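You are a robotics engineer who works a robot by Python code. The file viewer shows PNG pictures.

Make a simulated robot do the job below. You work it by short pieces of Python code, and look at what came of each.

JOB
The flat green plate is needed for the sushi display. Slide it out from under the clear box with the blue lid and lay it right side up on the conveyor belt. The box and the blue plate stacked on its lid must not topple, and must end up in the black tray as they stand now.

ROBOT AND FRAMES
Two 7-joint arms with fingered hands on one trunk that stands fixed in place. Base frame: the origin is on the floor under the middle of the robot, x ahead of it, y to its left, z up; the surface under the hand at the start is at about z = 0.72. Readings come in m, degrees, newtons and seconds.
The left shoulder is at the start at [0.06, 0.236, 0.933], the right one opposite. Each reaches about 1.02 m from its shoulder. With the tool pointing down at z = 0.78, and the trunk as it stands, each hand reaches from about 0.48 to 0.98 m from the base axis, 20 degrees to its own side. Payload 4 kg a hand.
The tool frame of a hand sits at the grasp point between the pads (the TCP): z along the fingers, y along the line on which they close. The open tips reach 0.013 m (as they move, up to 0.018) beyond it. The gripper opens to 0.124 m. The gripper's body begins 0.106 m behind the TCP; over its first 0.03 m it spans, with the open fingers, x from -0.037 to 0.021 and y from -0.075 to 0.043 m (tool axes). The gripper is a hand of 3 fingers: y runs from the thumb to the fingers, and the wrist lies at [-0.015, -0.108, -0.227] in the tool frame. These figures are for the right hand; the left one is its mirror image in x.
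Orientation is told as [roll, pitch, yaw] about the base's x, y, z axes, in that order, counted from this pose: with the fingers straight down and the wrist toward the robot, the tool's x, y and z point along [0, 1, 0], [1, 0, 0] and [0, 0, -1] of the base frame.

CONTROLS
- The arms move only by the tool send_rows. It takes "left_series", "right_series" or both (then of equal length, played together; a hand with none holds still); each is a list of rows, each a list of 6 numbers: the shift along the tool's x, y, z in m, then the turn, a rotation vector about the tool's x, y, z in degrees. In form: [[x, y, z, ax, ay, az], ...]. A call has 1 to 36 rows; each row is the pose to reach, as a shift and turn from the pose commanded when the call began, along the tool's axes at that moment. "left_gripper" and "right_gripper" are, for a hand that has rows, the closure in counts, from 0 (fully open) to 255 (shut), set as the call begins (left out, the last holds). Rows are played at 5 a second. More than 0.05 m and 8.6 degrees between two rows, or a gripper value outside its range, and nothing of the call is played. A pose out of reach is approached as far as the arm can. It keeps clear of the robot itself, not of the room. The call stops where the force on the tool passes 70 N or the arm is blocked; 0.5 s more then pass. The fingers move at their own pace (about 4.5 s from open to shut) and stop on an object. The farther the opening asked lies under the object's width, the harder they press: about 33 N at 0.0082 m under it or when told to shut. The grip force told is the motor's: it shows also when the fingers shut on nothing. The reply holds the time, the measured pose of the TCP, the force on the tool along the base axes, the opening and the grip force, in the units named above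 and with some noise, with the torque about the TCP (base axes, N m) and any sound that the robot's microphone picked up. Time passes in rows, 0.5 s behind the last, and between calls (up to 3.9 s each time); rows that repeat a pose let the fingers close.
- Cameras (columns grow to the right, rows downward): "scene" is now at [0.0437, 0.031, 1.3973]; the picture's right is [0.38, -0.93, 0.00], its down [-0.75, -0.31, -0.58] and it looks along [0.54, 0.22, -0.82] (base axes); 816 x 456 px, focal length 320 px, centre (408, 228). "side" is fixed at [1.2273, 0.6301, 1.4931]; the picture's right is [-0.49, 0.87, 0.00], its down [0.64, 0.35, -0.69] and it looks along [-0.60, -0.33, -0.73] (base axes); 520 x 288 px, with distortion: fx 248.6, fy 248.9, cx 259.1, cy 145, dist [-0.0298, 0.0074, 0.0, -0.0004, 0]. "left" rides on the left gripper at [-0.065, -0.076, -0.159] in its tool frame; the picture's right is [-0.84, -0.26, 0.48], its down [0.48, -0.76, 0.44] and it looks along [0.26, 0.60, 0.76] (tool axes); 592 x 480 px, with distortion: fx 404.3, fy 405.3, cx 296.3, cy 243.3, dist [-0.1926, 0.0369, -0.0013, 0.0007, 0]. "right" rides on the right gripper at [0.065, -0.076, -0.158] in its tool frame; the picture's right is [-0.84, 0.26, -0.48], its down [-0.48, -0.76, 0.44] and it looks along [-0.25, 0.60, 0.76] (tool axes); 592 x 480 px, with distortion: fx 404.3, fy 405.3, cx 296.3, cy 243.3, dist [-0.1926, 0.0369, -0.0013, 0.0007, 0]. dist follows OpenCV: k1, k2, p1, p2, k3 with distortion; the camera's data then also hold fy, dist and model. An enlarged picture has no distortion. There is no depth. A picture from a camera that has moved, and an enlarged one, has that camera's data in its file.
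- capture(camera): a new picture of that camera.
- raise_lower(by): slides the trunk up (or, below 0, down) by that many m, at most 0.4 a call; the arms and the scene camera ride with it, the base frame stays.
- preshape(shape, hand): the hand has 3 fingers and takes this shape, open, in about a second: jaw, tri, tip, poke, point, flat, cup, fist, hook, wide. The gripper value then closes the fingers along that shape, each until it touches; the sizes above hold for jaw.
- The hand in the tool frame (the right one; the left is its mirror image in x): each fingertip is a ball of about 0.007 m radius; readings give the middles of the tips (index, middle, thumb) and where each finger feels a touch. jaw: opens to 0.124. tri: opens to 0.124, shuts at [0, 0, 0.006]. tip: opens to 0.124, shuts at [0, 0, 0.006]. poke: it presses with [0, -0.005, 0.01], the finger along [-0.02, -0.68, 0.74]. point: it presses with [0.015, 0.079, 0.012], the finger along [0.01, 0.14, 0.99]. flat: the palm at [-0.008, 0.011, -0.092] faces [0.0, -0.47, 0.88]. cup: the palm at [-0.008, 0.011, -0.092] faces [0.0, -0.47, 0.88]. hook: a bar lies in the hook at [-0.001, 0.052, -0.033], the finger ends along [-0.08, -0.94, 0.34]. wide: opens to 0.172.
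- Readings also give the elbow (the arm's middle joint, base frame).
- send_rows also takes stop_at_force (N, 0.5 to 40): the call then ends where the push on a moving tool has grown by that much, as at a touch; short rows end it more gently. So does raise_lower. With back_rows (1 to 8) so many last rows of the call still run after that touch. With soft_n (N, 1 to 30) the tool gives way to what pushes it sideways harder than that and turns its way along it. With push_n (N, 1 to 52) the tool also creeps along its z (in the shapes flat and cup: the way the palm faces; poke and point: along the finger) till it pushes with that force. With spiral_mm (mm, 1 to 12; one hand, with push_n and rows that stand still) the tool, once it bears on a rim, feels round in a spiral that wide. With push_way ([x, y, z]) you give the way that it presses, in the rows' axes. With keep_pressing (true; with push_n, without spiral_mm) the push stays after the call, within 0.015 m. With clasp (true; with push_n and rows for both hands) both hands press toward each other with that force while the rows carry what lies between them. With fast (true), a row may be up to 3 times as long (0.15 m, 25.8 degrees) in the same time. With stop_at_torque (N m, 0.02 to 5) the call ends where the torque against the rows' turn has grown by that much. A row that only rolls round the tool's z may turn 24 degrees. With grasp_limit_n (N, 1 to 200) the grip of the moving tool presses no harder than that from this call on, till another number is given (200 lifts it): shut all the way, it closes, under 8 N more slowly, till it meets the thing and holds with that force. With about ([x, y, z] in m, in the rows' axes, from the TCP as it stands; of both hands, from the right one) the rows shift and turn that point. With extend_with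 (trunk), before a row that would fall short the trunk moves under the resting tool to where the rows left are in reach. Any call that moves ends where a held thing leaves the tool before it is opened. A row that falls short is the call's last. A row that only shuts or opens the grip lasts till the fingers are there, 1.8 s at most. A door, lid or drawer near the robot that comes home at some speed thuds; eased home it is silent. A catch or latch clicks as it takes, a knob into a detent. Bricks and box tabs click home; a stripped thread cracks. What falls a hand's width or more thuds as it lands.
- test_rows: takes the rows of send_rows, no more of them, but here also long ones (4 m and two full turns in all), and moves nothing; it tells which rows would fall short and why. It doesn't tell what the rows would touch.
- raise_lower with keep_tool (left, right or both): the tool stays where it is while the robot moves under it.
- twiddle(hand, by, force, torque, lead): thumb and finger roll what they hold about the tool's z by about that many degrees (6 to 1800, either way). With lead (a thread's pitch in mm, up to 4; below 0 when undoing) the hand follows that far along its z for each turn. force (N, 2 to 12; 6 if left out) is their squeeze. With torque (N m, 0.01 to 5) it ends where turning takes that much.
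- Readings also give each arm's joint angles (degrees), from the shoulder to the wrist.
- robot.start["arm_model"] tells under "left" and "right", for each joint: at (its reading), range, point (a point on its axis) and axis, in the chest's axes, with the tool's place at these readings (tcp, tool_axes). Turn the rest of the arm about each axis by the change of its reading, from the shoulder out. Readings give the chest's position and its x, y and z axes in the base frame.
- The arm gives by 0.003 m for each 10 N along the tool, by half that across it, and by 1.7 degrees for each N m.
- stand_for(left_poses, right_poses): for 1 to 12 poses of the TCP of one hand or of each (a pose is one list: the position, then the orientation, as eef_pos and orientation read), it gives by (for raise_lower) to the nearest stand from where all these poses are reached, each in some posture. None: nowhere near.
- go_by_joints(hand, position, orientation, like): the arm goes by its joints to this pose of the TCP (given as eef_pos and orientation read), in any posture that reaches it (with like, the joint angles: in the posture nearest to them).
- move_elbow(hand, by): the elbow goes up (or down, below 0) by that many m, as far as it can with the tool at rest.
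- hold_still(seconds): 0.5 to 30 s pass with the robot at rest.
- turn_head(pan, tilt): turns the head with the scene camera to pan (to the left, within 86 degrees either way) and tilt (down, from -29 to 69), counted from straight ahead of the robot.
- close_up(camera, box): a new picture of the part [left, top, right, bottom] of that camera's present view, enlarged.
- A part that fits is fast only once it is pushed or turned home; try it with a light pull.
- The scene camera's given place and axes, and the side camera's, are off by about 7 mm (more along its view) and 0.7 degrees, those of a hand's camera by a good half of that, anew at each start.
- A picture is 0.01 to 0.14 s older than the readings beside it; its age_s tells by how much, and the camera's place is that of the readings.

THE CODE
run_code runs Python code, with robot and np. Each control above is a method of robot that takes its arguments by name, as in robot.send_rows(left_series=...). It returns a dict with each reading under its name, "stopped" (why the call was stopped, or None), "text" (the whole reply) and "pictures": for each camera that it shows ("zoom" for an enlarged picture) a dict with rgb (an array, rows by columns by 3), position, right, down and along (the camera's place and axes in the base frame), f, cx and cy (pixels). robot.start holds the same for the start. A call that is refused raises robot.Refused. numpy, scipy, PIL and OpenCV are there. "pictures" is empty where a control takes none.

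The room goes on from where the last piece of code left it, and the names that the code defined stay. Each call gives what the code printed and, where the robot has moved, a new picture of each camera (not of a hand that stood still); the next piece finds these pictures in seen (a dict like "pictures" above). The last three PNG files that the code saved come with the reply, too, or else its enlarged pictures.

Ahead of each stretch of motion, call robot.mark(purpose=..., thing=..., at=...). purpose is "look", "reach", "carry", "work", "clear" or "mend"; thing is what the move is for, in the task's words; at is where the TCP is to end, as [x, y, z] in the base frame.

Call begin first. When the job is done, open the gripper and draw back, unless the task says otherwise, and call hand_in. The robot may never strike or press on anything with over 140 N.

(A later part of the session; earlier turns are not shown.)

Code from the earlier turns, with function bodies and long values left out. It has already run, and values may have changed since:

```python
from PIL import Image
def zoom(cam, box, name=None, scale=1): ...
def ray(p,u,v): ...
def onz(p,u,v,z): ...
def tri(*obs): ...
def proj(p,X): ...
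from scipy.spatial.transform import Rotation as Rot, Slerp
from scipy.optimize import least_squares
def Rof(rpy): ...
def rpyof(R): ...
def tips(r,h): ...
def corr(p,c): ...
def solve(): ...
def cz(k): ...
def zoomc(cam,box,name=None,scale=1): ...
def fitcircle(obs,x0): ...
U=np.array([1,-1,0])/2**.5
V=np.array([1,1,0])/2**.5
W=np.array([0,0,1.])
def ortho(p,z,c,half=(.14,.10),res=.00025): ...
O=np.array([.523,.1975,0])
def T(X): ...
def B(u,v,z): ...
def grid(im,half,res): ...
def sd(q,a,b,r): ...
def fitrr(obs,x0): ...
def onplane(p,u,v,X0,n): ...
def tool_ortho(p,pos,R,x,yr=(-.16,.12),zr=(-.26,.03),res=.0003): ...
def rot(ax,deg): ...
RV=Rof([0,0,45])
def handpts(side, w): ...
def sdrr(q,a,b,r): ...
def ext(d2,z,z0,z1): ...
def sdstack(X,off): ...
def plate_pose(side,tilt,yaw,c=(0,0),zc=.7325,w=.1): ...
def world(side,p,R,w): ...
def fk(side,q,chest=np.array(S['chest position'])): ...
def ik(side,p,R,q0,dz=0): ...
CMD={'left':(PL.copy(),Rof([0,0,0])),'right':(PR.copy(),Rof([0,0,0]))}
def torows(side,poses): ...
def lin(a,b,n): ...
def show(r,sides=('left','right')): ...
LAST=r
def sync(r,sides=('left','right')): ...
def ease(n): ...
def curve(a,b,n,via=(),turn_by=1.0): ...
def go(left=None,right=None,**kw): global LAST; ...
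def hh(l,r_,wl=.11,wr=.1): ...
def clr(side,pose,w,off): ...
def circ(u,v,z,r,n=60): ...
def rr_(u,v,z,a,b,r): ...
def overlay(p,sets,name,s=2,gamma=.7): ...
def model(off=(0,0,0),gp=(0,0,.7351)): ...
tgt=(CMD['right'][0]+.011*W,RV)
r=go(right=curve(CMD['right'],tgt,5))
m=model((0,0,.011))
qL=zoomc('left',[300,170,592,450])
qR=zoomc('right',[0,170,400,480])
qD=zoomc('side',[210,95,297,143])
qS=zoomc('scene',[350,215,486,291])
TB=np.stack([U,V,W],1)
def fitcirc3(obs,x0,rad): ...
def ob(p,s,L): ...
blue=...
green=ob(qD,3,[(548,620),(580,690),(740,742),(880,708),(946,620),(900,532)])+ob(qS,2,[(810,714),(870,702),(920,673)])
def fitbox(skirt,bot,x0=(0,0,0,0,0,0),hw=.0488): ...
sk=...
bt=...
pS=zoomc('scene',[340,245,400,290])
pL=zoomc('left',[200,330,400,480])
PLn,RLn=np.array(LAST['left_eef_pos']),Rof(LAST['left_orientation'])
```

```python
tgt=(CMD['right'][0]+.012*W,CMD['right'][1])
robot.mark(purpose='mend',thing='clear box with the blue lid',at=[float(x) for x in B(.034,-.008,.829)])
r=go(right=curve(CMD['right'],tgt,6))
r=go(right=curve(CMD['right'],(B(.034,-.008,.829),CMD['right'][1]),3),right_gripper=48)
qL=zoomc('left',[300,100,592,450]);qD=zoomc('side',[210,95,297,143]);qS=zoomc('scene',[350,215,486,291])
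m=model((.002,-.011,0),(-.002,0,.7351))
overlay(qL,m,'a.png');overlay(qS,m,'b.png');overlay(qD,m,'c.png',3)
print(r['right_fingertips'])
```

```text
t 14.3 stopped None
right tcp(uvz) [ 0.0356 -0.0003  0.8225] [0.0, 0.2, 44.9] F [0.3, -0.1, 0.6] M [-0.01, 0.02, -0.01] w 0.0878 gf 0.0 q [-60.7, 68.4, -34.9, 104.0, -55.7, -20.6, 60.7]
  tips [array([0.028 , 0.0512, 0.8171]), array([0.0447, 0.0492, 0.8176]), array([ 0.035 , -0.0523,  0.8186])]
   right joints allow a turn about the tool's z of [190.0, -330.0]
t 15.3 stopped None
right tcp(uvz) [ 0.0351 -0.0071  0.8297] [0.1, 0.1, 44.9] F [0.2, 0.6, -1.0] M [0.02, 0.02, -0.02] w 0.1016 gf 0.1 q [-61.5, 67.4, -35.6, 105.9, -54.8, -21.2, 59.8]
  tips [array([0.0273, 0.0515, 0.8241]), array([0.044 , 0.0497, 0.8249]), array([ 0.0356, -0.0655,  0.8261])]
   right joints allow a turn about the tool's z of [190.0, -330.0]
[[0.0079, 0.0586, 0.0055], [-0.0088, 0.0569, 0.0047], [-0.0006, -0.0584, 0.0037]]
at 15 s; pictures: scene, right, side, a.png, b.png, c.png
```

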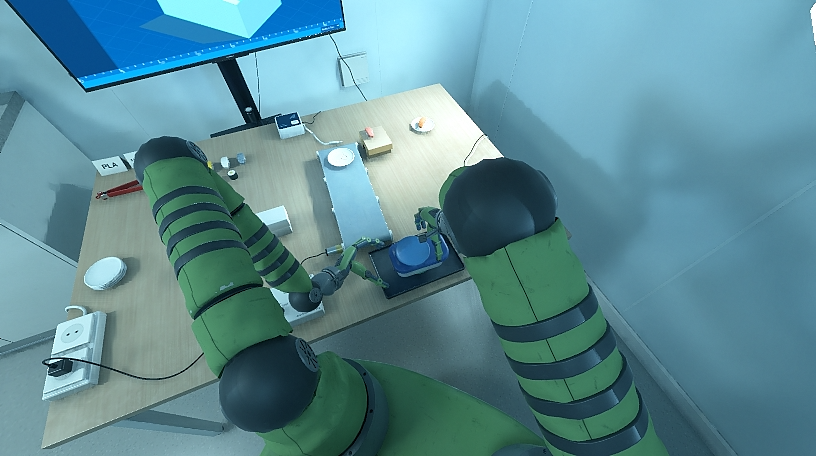

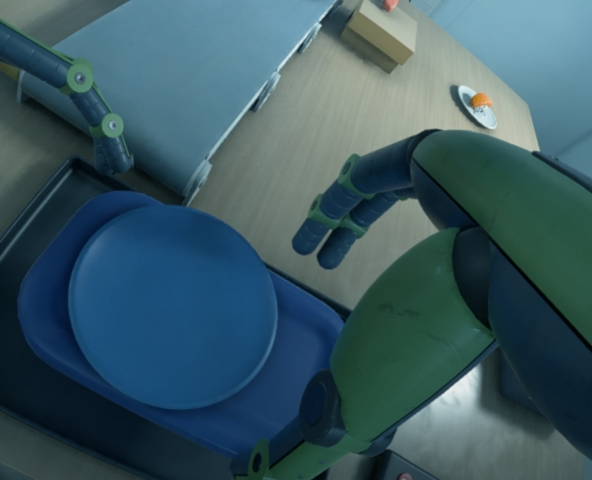

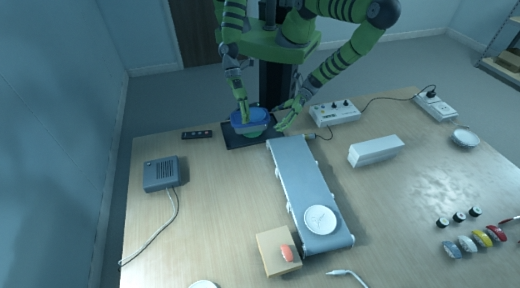

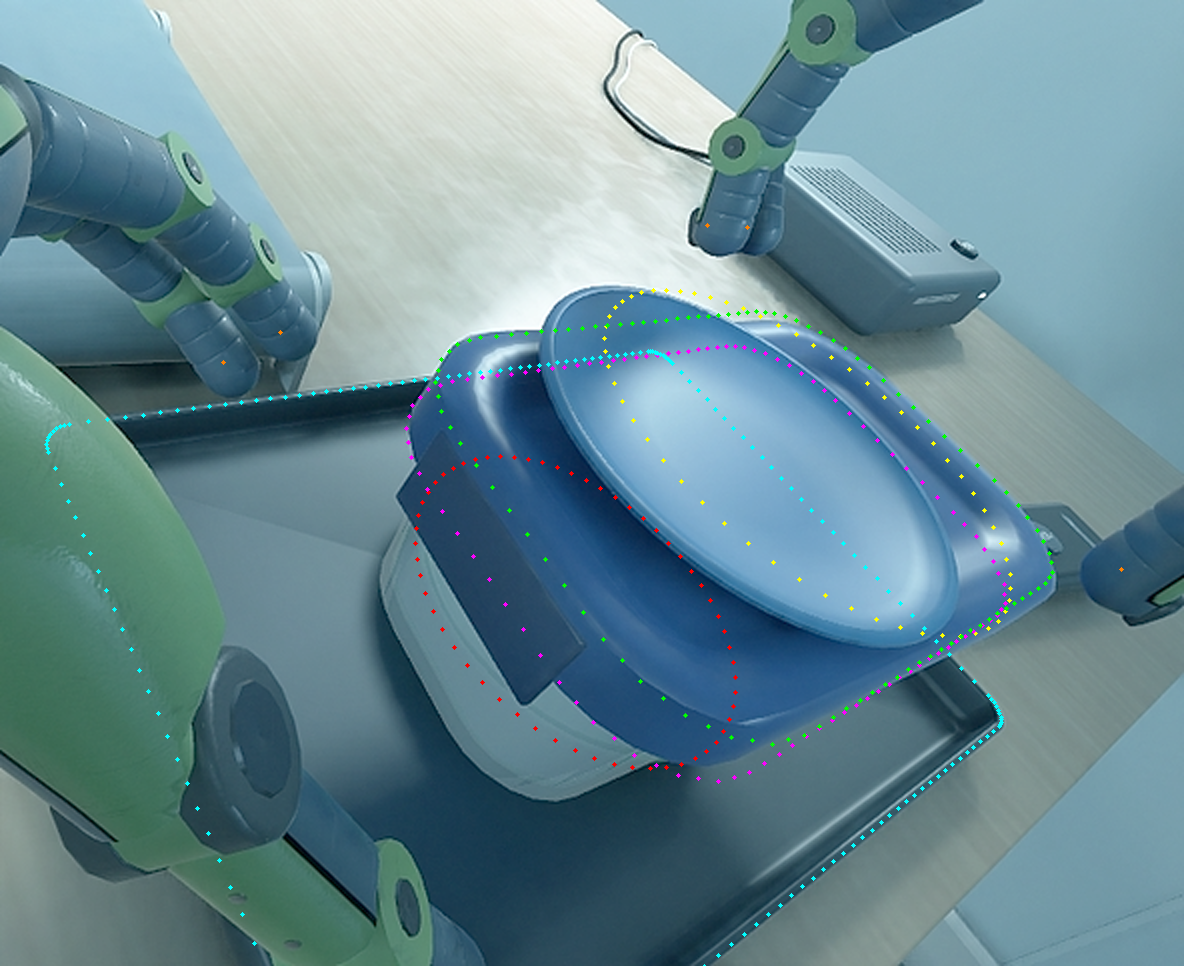

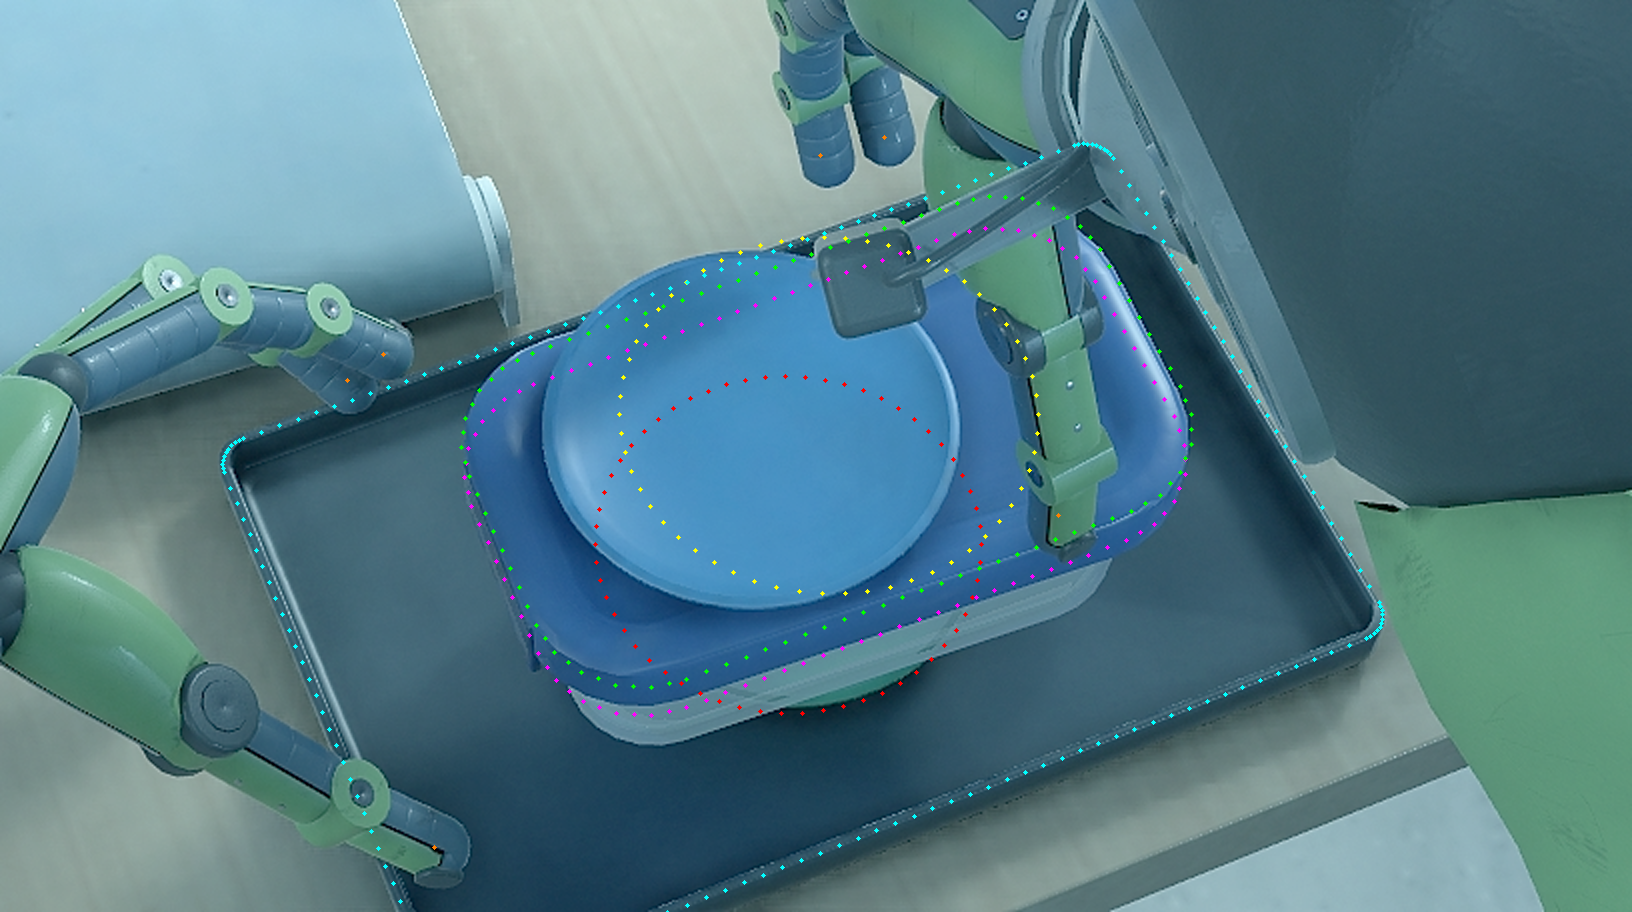

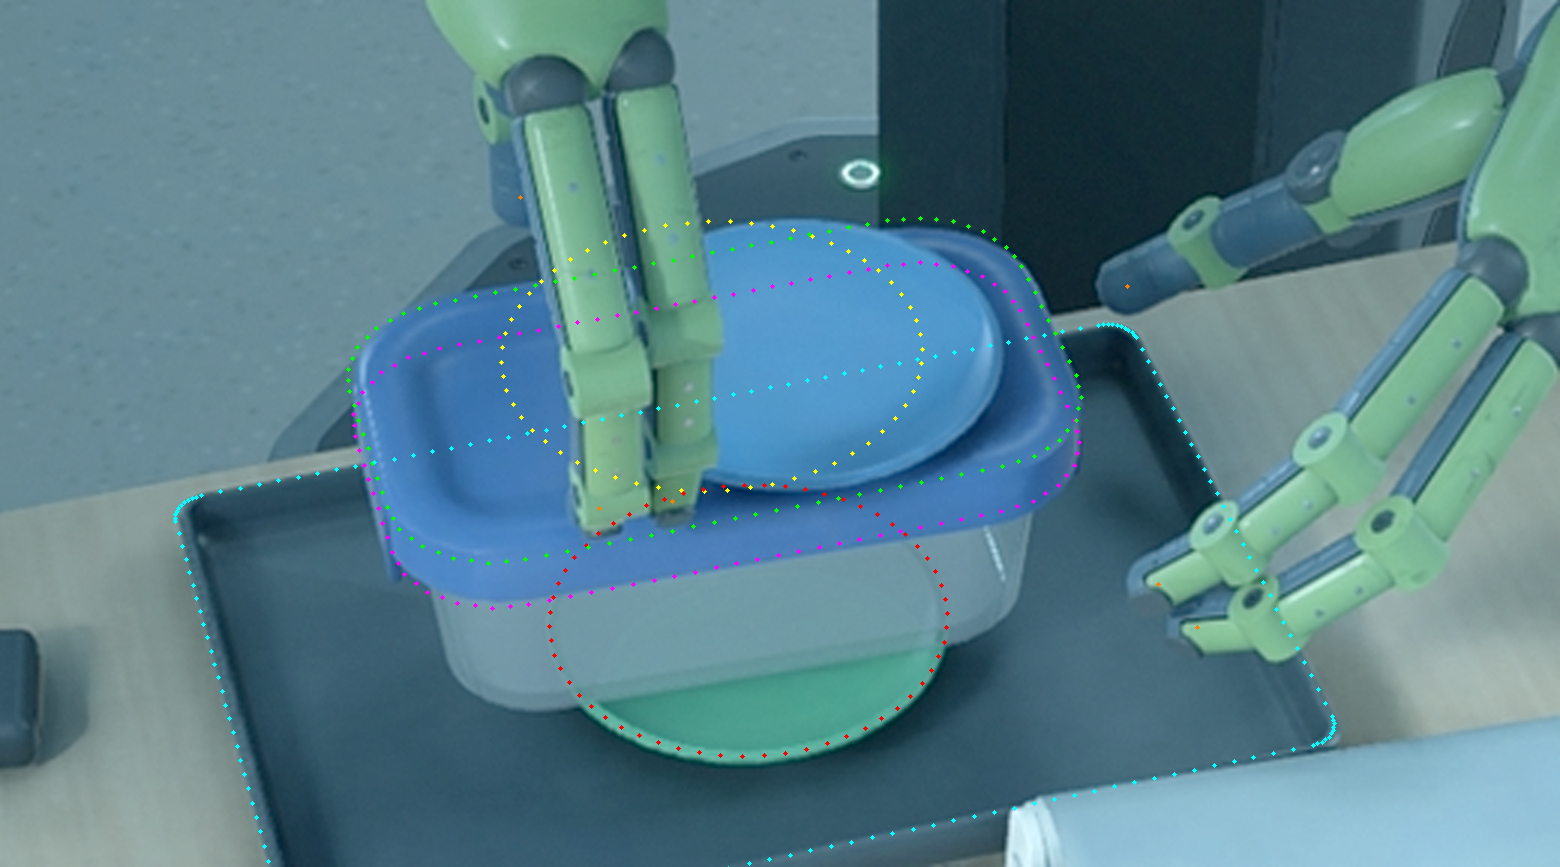

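```python
robot.mark(purpose='look',thing='clear box with the blue lid',at=[float(x) for x in CMD['right'][0]])
a48=zoomc('right',[190,300,410,480])
r=go(right=[CMD['right']],right_gripper=58)
a58=zoomc('right',[190,300,410,480])
Image.fromarray(np.hstack([a48['rgb'],a58['rgb']])).save('a.png')
print(r['right_fingertips'])
qL=zoomc('left',[300,170,592,450]);qD=zoomc('side',[210,95,297,143]);qS=zoomc('scene',[350,215,486,291])
overlay(qL,[],'b.png');overlay(qS,[],'c.png')
```

```text
t 16.2 stopped None
right tcp(uvz) [ 0.0352 -0.0074  0.8294] [0.0, 0.2, 45.1] F [-0.1, 0.1, -0.2] M [0.01, 0.04, 0.01] w 0.0942 gf 0.0 q [-61.5, 67.4, -35.5, 105.9, -55.0, -21.1, 59.9]
  tips [array([0.0268, 0.0478, 0.8243]), array([0.0444, 0.0474, 0.8236]), array([ 0.0361, -0.0649,  0.8244])]
   left_mean force [0.0, 0.11, 0.24]
   right_mean force [0.17, -0.23, -0.23]
   right joints allow a turn about the tool's z of [190.0, -330.0]
[[0.0083, 0.0552, 0.0049], [-0.0093, 0.0548, 0.0056], [-0.0008, -0.0575, 0.0052]]
at 16 s; pictures: scene, right, side, a.png, b.png, c.png
```

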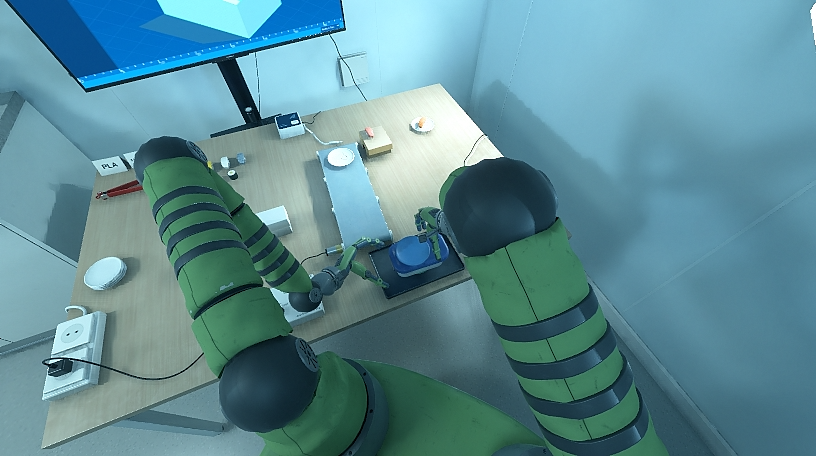

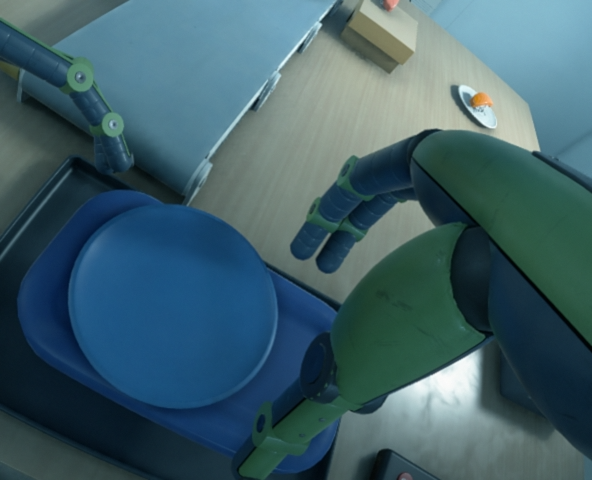

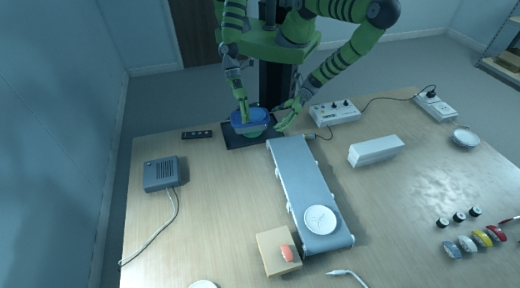

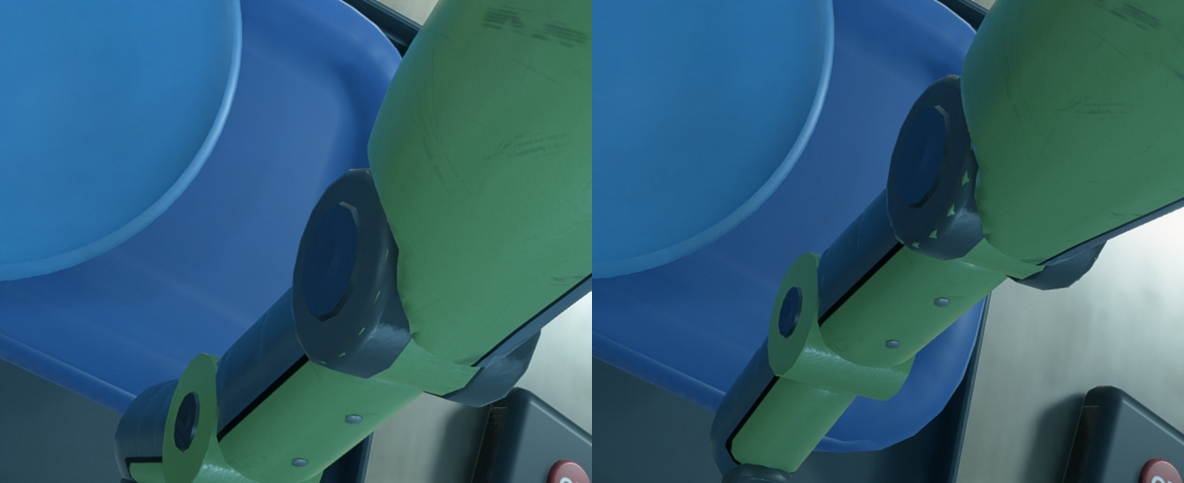

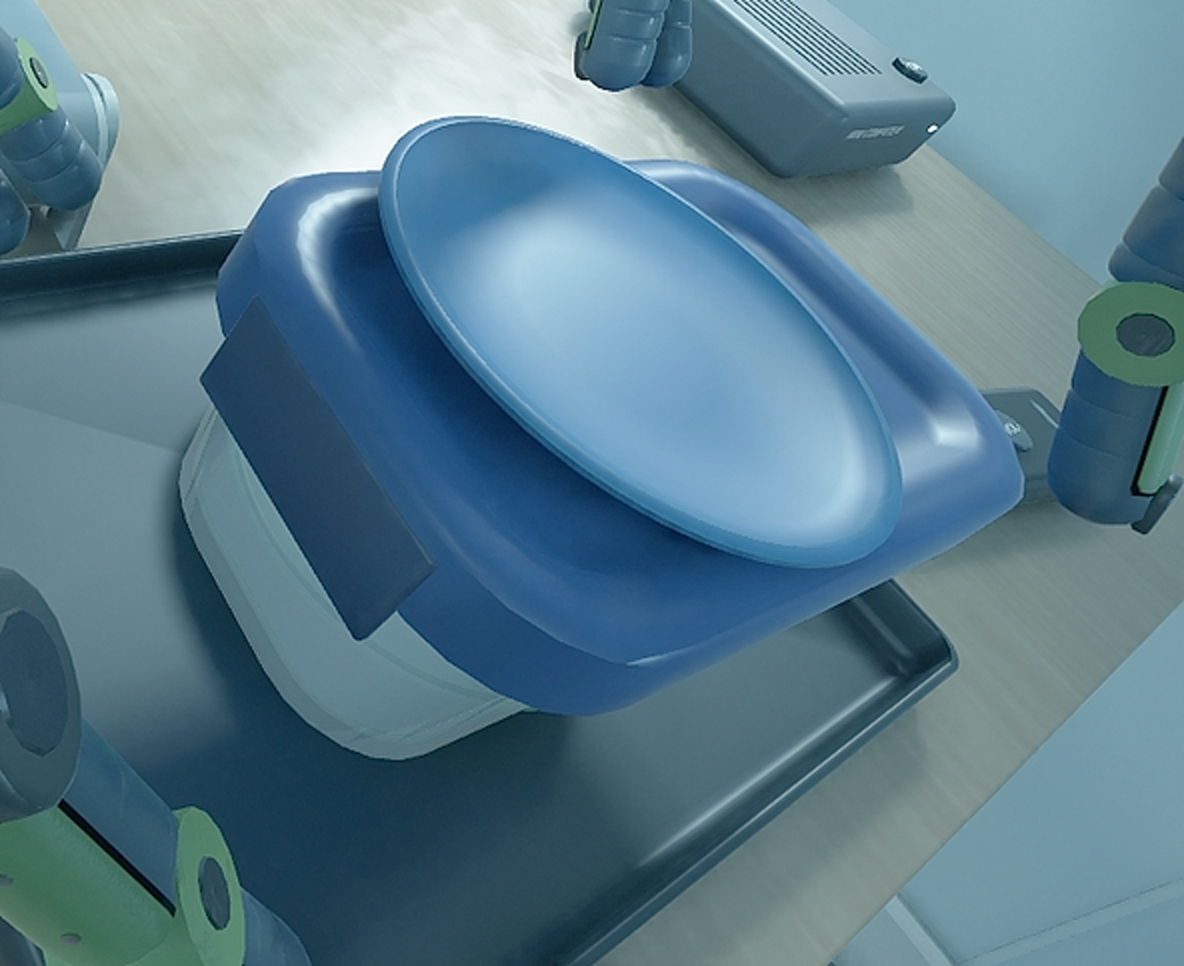

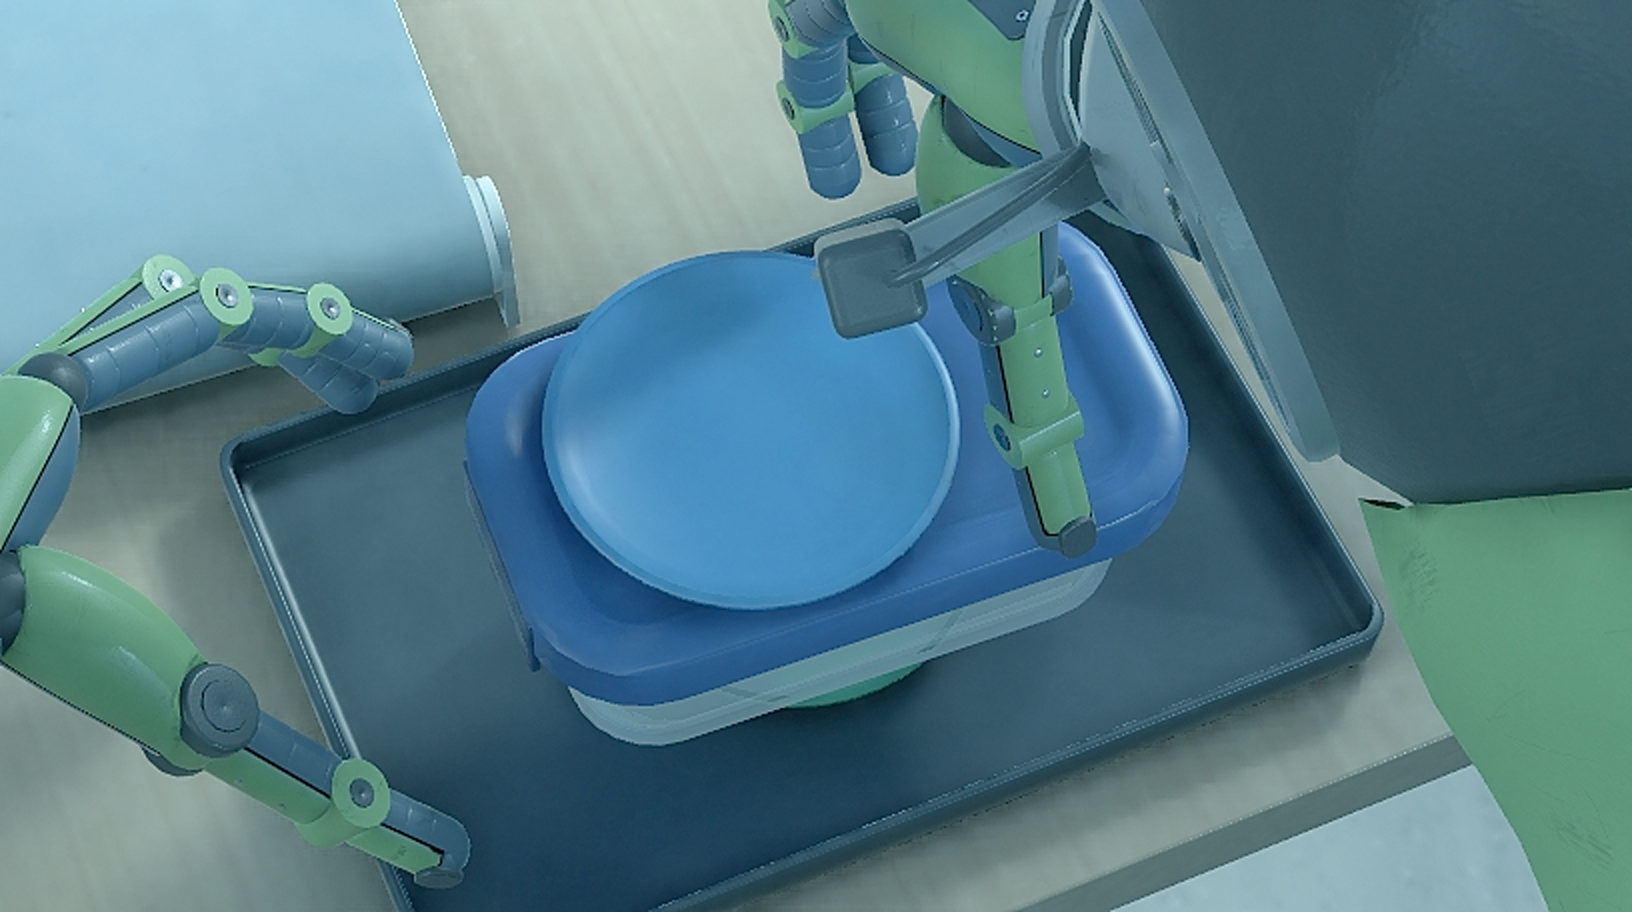

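```python
robot.mark(purpose='look',thing='clear box with the blue lid',at=[float(x) for x in CMD['right'][0]])
r=robot.preshape(shape='wide',hand='right');LAST=r;show(r,['right']);print(r['right_fingertips'])
w0=zoomc('right',[150,270,410,480]);w0s=zoomc('scene',[370,215,506,291]);w0r=r
r=go(right=[CMD['right']]*2,right_gripper=114)
w1=zoomc('right',[150,270,410,480])
Image.fromarray(np.hstack([w0['rgb'],w1['rgb']])).save('a.png')
print(r['right_fingertips'])
```

```text
t 17.1 stopped None
right tcp(uvz) [ 0.0352 -0.0074  0.8295] [0.1, 0.2, 45.1] F [0.1, 0.3, -0.4] M [0.01, 0.0, 0.02] w 0.1696 gf 0.1 q [-61.5, 67.4, -35.5, 105.9, -54.9, -21.2, 59.8]
  tips [array([0.0268, 0.0862, 0.8409]), array([0.0446, 0.0834, 0.8396]), array([ 0.0348, -0.0986,  0.8426])]
[[0.0083, 0.0935, -0.0117], [-0.0095, 0.0907, -0.0104], [0.0006, -0.0913, -0.0128]]
t 19.5 stopped None
right tcp(uvz) [ 0.0352 -0.0074  0.8294] [0.1, 0.2, 45.1] F [0.2, 0.9, 0.8] M [-0.02, 0.02, 0.02] w 0.0946 gf 0.0 q [-61.5, 67.4, -35.5, 105.9, -55.0, -21.2, 59.9]
  tips [array([0.0266, 0.0463, 0.8242]), array([0.0439, 0.0465, 0.8238]), array([ 0.0355, -0.0628,  0.8239])]
   left_mean force [-0.02, 0.09, 0.05]
   right_mean force [-0.15, 0.08, 0.14]
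   right joints allow a turn about the tool's z of [190.0, -330.0]
[[0.0085, 0.0537, 0.005], [-0.0088, 0.0539, 0.0054], [-0.0002, -0.0554, 0.0057]]
at 19 s; pictures: scene, side, a.png
```

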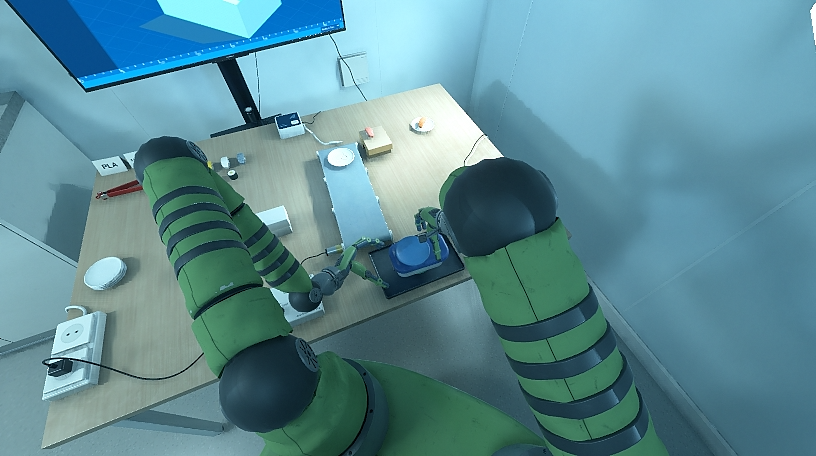

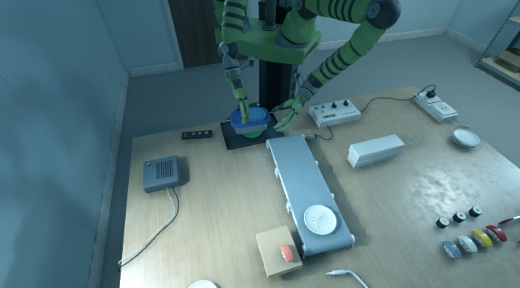

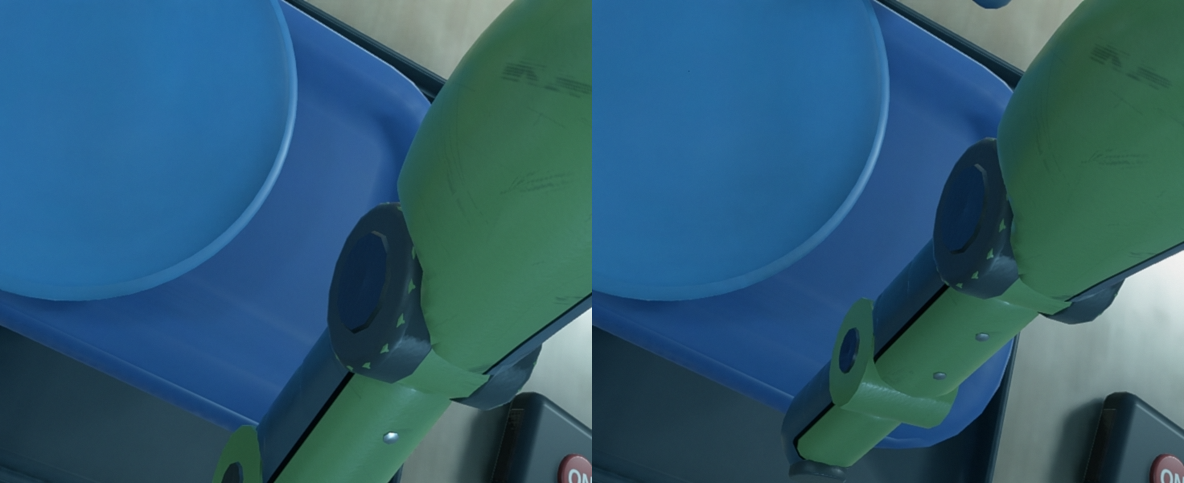

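```python
def thumb_joints(p,r,side,ip,mcp):
    P,R=np.array(r[side+'_eef_pos']),Rof(r[side+'_orientation']);s=1 if side=='right' else -1
    return [R.T@(onplane(p,u,v,P+s*x*R[:,0],R[:,0])-P) for (u,v),x in ((ip,.0095),(mcp,.0145))]
print('jaw48',thumb_joints(a48,r,'right',(186,421),(329,260)))
print('jaw58',thumb_joints(a58,r,'right',(790-592,311),(922-592,157)))
print('wide0',thumb_joints(w0,r,'right',(233,488),(363,281)))
print('wide114',thumb_joints(w1,r,'right',(849-592,349),(964-592,209)))
robot.mark(purpose='mend',thing='clear box with the blue lid',at=[float(x) for x in CMD['right'][0]])
r=go(right=[CMD['right']],right_gripper=104);w2=zoomc('right',[150,270,410,480]);print(r['right_fingertips'])
r=go(right=[CMD['right']],right_gripper=90);w3=zoomc('right',[150,270,410,480]);print(r['right_fingertips'])
Image.fromarray(np.hstack([w2['rgb'],w3['rgb']])).save('a.png')
```

```text
jaw48 [array([ 0.0095, -0.0571, -0.0238]), array([ 0.0145, -0.0423, -0.0624])]
jaw58 [array([ 0.0095, -0.0424, -0.0167]), array([ 0.0145, -0.029 , -0.0566])]
wide0 [array([ 0.0095, -0.0663, -0.025 ]), array([ 0.0145, -0.0418, -0.0598])]
wide114 [array([ 0.0095, -0.0461, -0.0182]), array([ 0.0145, -0.0312, -0.0573])]
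t 20.0 stopped None
right tcp(uvz) [ 0.0352 -0.0074  0.8295] [0.1, 0.2, 45.1] F [-0.1, 1.1, 0.4] M [-0.01, 0.01, 0.03] w 0.1017 gf 0.1 q [-61.5, 67.4, -35.5, 105.9, -55.0, -21.2, 59.8]
  tips [array([0.0264, 0.0497, 0.8239]), array([0.0441, 0.0517, 0.8248]), array([ 0.0366, -0.0661,  0.8255])]
   left_mean force [0.08, -0.09, 0.02]
   right_mean force [-0.17, 0.12, 0.04]
   right joints allow a turn about the tool's z of [190.0, -330.0]
[[0.0087, 0.0571, 0.0054], [-0.009, 0.0591, 0.0045], [-0.0013, -0.0587, 0.0042]]
t 20.6 stopped None
right tcp(uvz) [ 0.0352 -0.0074  0.8294] [0.1, 0.2, 45.1] F [0.5, 0.3, -0.4] M [0.0, -0.03, 0.01] w 0.112 gf 0.0 q [-61.5, 67.4, -35.5, 105.9, -55.0, -21.2, 59.9]
  tips [array([0.0273, 0.0551, 0.8236]), array([0.0442, 0.0552, 0.8239]), array([ 0.0358, -0.0711,  0.8257])]
   left_mean force [0.39, 0.26, -0.04]
   right_mean force [-0.13, -0.21, 0.07]
   right joints allow a turn about the tool's z of [190.0, -330.0]
[[0.0078, 0.0625, 0.0056], [-0.0091, 0.0626, 0.0053], [-0.0005, -0.0637, 0.0039]]
at 21 s; pictures: scene, right, side, a.png
```

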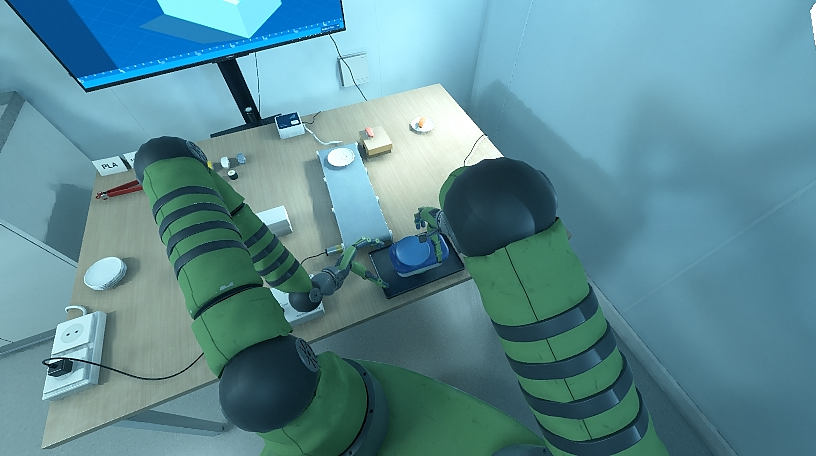

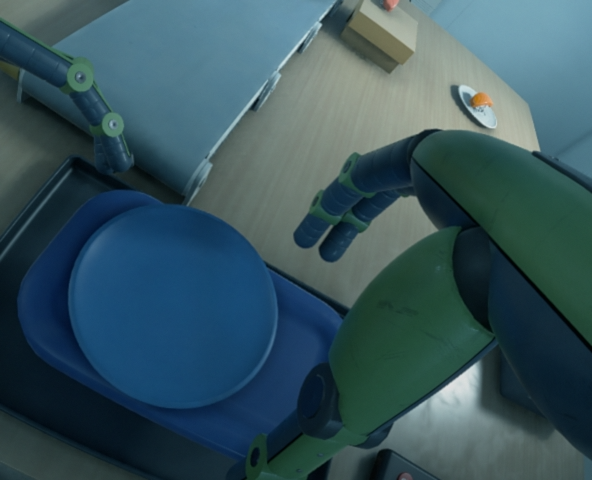

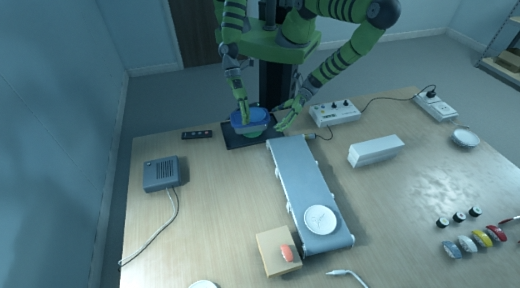

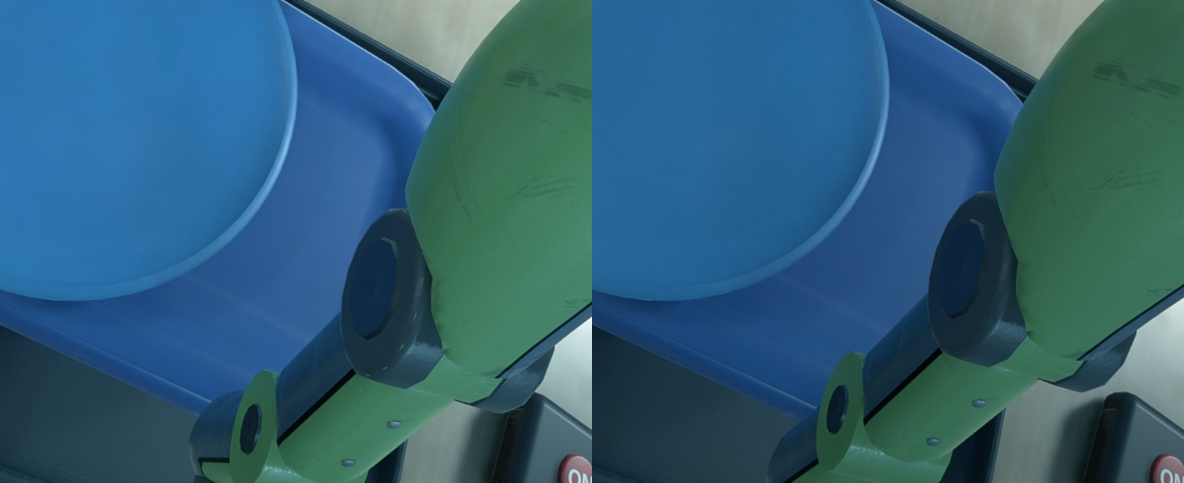

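```python
print('wide104',thumb_joints(w2,r,'right',(251,428),(376,287)));print('wide90',thumb_joints(w3,r,'right',(838-592,409),(963-592,268)))
blue=ob(qL,2,[(379,185),(470,116),(700,203),(902,485),(830,568),(520,425),(660,521)])+ob(qS,2,[(543,425),(750,251),(960,420),(755,609),(620,568),(900,553),(610,300)])
print('blue',fitcirc3(blue,[0,0,.81,0,0],.0505))
sk=ob(qL,2,[(397,610),(490,690),(580,715),(217,295)])+ob(qS,2,[(540,660),(575,691),(635,706),(900,630),(1120,556),(1170,520)])+ob(qD,3,[(402,568),(440,592),(500,603),(800,553),(1025,512),(1065,484)])
bt=ob(qS,2,[(590,725),(650,745),(790,707),(1060,617),(1095,592)])+ob(qD,3,[(462,685),(535,711),(965,640),(1010,612)])+ob(qL,2,[(385,759),(315,730)])
print('box',fitbox(sk,bt,hw=.0482))
green=ob(qD,3,[(580,708),(650,750),(750,768),(880,735),(940,668)])+ob(qS,2,[(800,708),(870,694),(918,666)])
print('green',fitcircle(green,[.52,.2,.73,.05]),T(fitcircle(green,[.52,.2,.73,.05])[0][:3]))
TW=[.086,.093,.0955,.0995,.102,.112,.124,.172]
TH=np.array([[[-.0257,-.0566],[-.036,-.017],[-.051,.004]],[[-.028,-.0566],[-.041,-.017],[-.0545,.005]],[[-.0312,-.0573],[-.046,-.018],[-.0555,.0055]],[[-.0423,-.0624],[-.057,-.0238],[-.0575,.004]],[[-.0423,-.0624],[-.057,-.0238],[-.0587,.004]],[[-.041,-.061],[-.055,-.022],[-.0637,.004]],[[-.043,-.062],[-.059,-.024],[-.069,.002]],[[-.042,-.06],[-.066,-.025],[-.092,-.0128]]])
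def handpts(side,w):
    d=(0.124-w)/2;up=np.interp(w,[.124,.14,.172],[0,.003,.016])
    def seg(a,b,ra,rb,n=9): return [np.r_[np.array(a)+(np.array(b)-a)*t,ra+(rb-ra)*t] for t in np.linspace(0,1,n)]
    th=[np.array([0,-.015,-.111])]+[np.array([0,np.interp(w,TW,TH[:,j,0]),np.interp(w,TW,TH[:,j,1])]) for j in range(3)]
    ix=[[.012,.036,-.098],[.011,.065-.3*d,-.050-.4*up],[.009,.071-.68*d,-.018-.7*up],[.008,.069-d,.005-up]]
    md=[[-.013,.040,-.098],[-.012,.079-.3*d,-.052-.4*up],[-.010,.081-.68*d,-.017-.7*up],[-.009,.069-d,.005-up]]
    P=seg(th[0],.35*th[0]+.65*th[1],.017,.019,4)+[np.r_[th[1]+[x,0,0],.0115] for x in (-.006,0,.006)]+seg(th[1],th[2],.0095,.0095)+seg(th[2],th[3],.009,.008)
    for f in (ix,md): P+=seg(f[0],f[1],.0095,.009)+seg(f[1],f[2],.0085,.008)+seg(f[2],f[3],.0075,.007)
    for x in (-.014,.010): P+=seg([x,.028,-.104],[x,-.05,-.146],.014,.018)
    P+=seg([-.015,-.068,-.172],[-.015,-.108,-.227],.040,.05,4)
    P+=[np.r_[.066,-.08,-.165,.022]]
    P=np.array(P)
    if side=='left': P[:,0]*=-1
    return P
qR=zoomc('right',[0,170,400,480])
```

```text
wide104 [array([ 0.0095, -0.0582, -0.0251]), array([ 0.0145, -0.0431, -0.0635])]
wide90 [array([ 0.0095, -0.0554, -0.0212]), array([ 0.0145, -0.0402, -0.0612])]
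blue (array([-0.0164, -0.0072,  0.8125]), array([-1.4322,  0.2144]), np.float64(0.001099772954859926))
box (array([ 0.0013, -0.0105, -0.001 ]), array([ 0.5583,  0.4984, -3.1074]), np.float64(0.0009601745578805554))
green (array([0.5234, 0.2003, 0.7335, 0.0503]), np.float64(0.0005536078521266932)) [-0.0017  0.0023  0.7335]
at 21 s; pictures: 084_zoom.png
```

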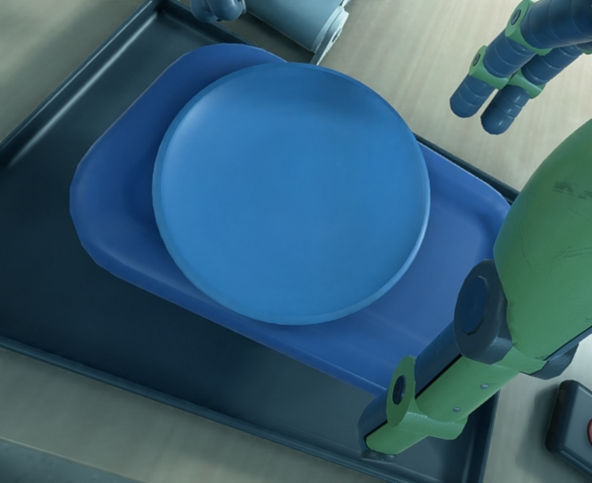

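```python
BOX=dict(c=np.array([.0015,-.0105,0.]),yaw=-3.1,blue=np.array([-.0185,.0015]))
def sdstack(X,off):
    q=(X-O)@TB-BOX['c']-off;q=q@rot([0,0,1],BOX['yaw']);z=q[:,2];t=np.clip((z-.74)/.05,0,1);one=np.ones(len(z))
    body=ext(sdrr(q[:,:2],.0725+.007*t,.037+.007*t,.024),z,.735,.79)
    lid=ext(sdrr(q[:,:2],.085*one,.0482*one,.026),z,.788,.803)
    clip=ext(sdrr(q[:,:2],.088*one,.028*one,.002),z,.782,.803)
    pl=ext(np.linalg.norm(q[:,:2]-BOX['blue'],axis=1)-.0505,z,.810,.8135)
    return np.minimum(np.minimum(body,lid),clip),pl
RG=rot(W,-3.1)@rot(U,22.5)@RV
print(RG.T@TB)
G=(B(.022,-.0105,.778),RG)
for w in (.138,.124,.112,.102,.0995,.098,.0965,.0955,.093):
    X,rr=world('right',*G,w);a_,b_=sdstack(X,np.zeros(3));print(w,'thumb %.4f fingers %.4f blue %.4f'%((a_-rr)[:25].min(),(a_-rr)[25:].min(),(b_-rr).min()),'thumb tip',T(X[24]),'finger',T(X[51]))
G0=(G[0]-.003*V,RG)
Rp=curve(CMD['right'],G0,9,via=[B(.024,-.014,.826)],turn_by=.9)
print([round(clr('right',p,.138,(0,0,0)),4) for p in Rp],hh(CMD['left'],G))
print(robot.test_rows(right_series=torows('right',Rp+[(G[0]+.045*U+.02*W,RG),(G[0]-.012*W,RG)]))['text'])
def model(off=(0,0,0),gp=(-.002,.002,.7345)):
    def tf(X):
        return O+((X-O)@rot(W,BOX['yaw']).T)+TB@(BOX['c']+off)
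    return [(tf(circ(*BOX['blue'],.8128,.0505)),(255,255,0)),(circ(*gp,.05),(255,0,0)),(tf(rr_(0,0,.7885,.085,.0482,.027)),(255,0,255)),(tf(rr_(0,0,.802,.085,.0482,.027)),(0,255,0)),(rr_(0,0,.7355,.13,.084,.008),(0,255,255)),(tips(LAST,'left'),(255,128,0)),(tips(LAST,'right'),(255,128,0))]
overlay(qR,model(),'a.png');overlay(qL,model(),'b.png')
```

```text
[[-0.9985  0.0541 -0.    ]
 [ 0.05    0.9225  0.3827]
 [ 0.0207  0.3821 -0.9239]]
0.138 thumb 0.0052 fingers 0.0157 blue 0.0100 thumb tip [ 0.0182 -0.0812  0.7512] finger [0.0179 0.061  0.8049]
0.124 thumb 0.0047 fingers 0.0096 blue 0.0092 thumb tip [ 0.0186 -0.0734  0.7497] finger [0.0176 0.0555 0.7998]
0.112 thumb 0.0009 fingers 0.0043 blue 0.0055 thumb tip [ 0.0189 -0.0677  0.7499] finger [0.0173 0.05   0.7975]
0.102 thumb 0.0033 fingers -0.0000 blue 0.0024 thumb tip [ 0.0191 -0.0631  0.7518] finger [0.017  0.0453 0.7956]
0.0995 thumb 0.0033 fingers -0.0011 blue 0.0016 thumb tip [ 0.0192 -0.062   0.7523] finger [0.017  0.0442 0.7951]
0.098 thumb -0.0014 fingers -0.0018 blue 0.0011 thumb tip [ 0.0193 -0.0611  0.7521] finger [0.0169 0.0435 0.7948]
0.0965 thumb -0.0060 fingers -0.0024 blue 0.0006 thumb tip [ 0.0193 -0.0602  0.7518] finger [0.0169 0.0428 0.7945]
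0.0955 thumb -0.0089 fingers -0.0028 blue 0.0002 thumb tip [ 0.0193 -0.0596  0.7517] finger [0.0169 0.0424 0.7943]
0.093 thumb -0.0132 fingers -0.0038 blue -0.0017 thumb tip [ 0.0194 -0.0589  0.7525] finger [0.0168 0.0412 0.7939]
[np.float64(0.028), np.float64(0.0249), np.float64(0.0202), np.float64(0.015), np.float64(0.01), np.float64(0.0086), np.float64(0.0085), np.float64(0.0083), np.float64(0.0082)] 0.09500024458837744
every row is in reach
right fingertips at the last pose, as now bent (base frame): [[0.571, 0.219, 0.786], [0.583, 0.207, 0.786], [0.489, 0.135, 0.738]]
at 21 s; pictures: scene, side, a.png, b.png
```

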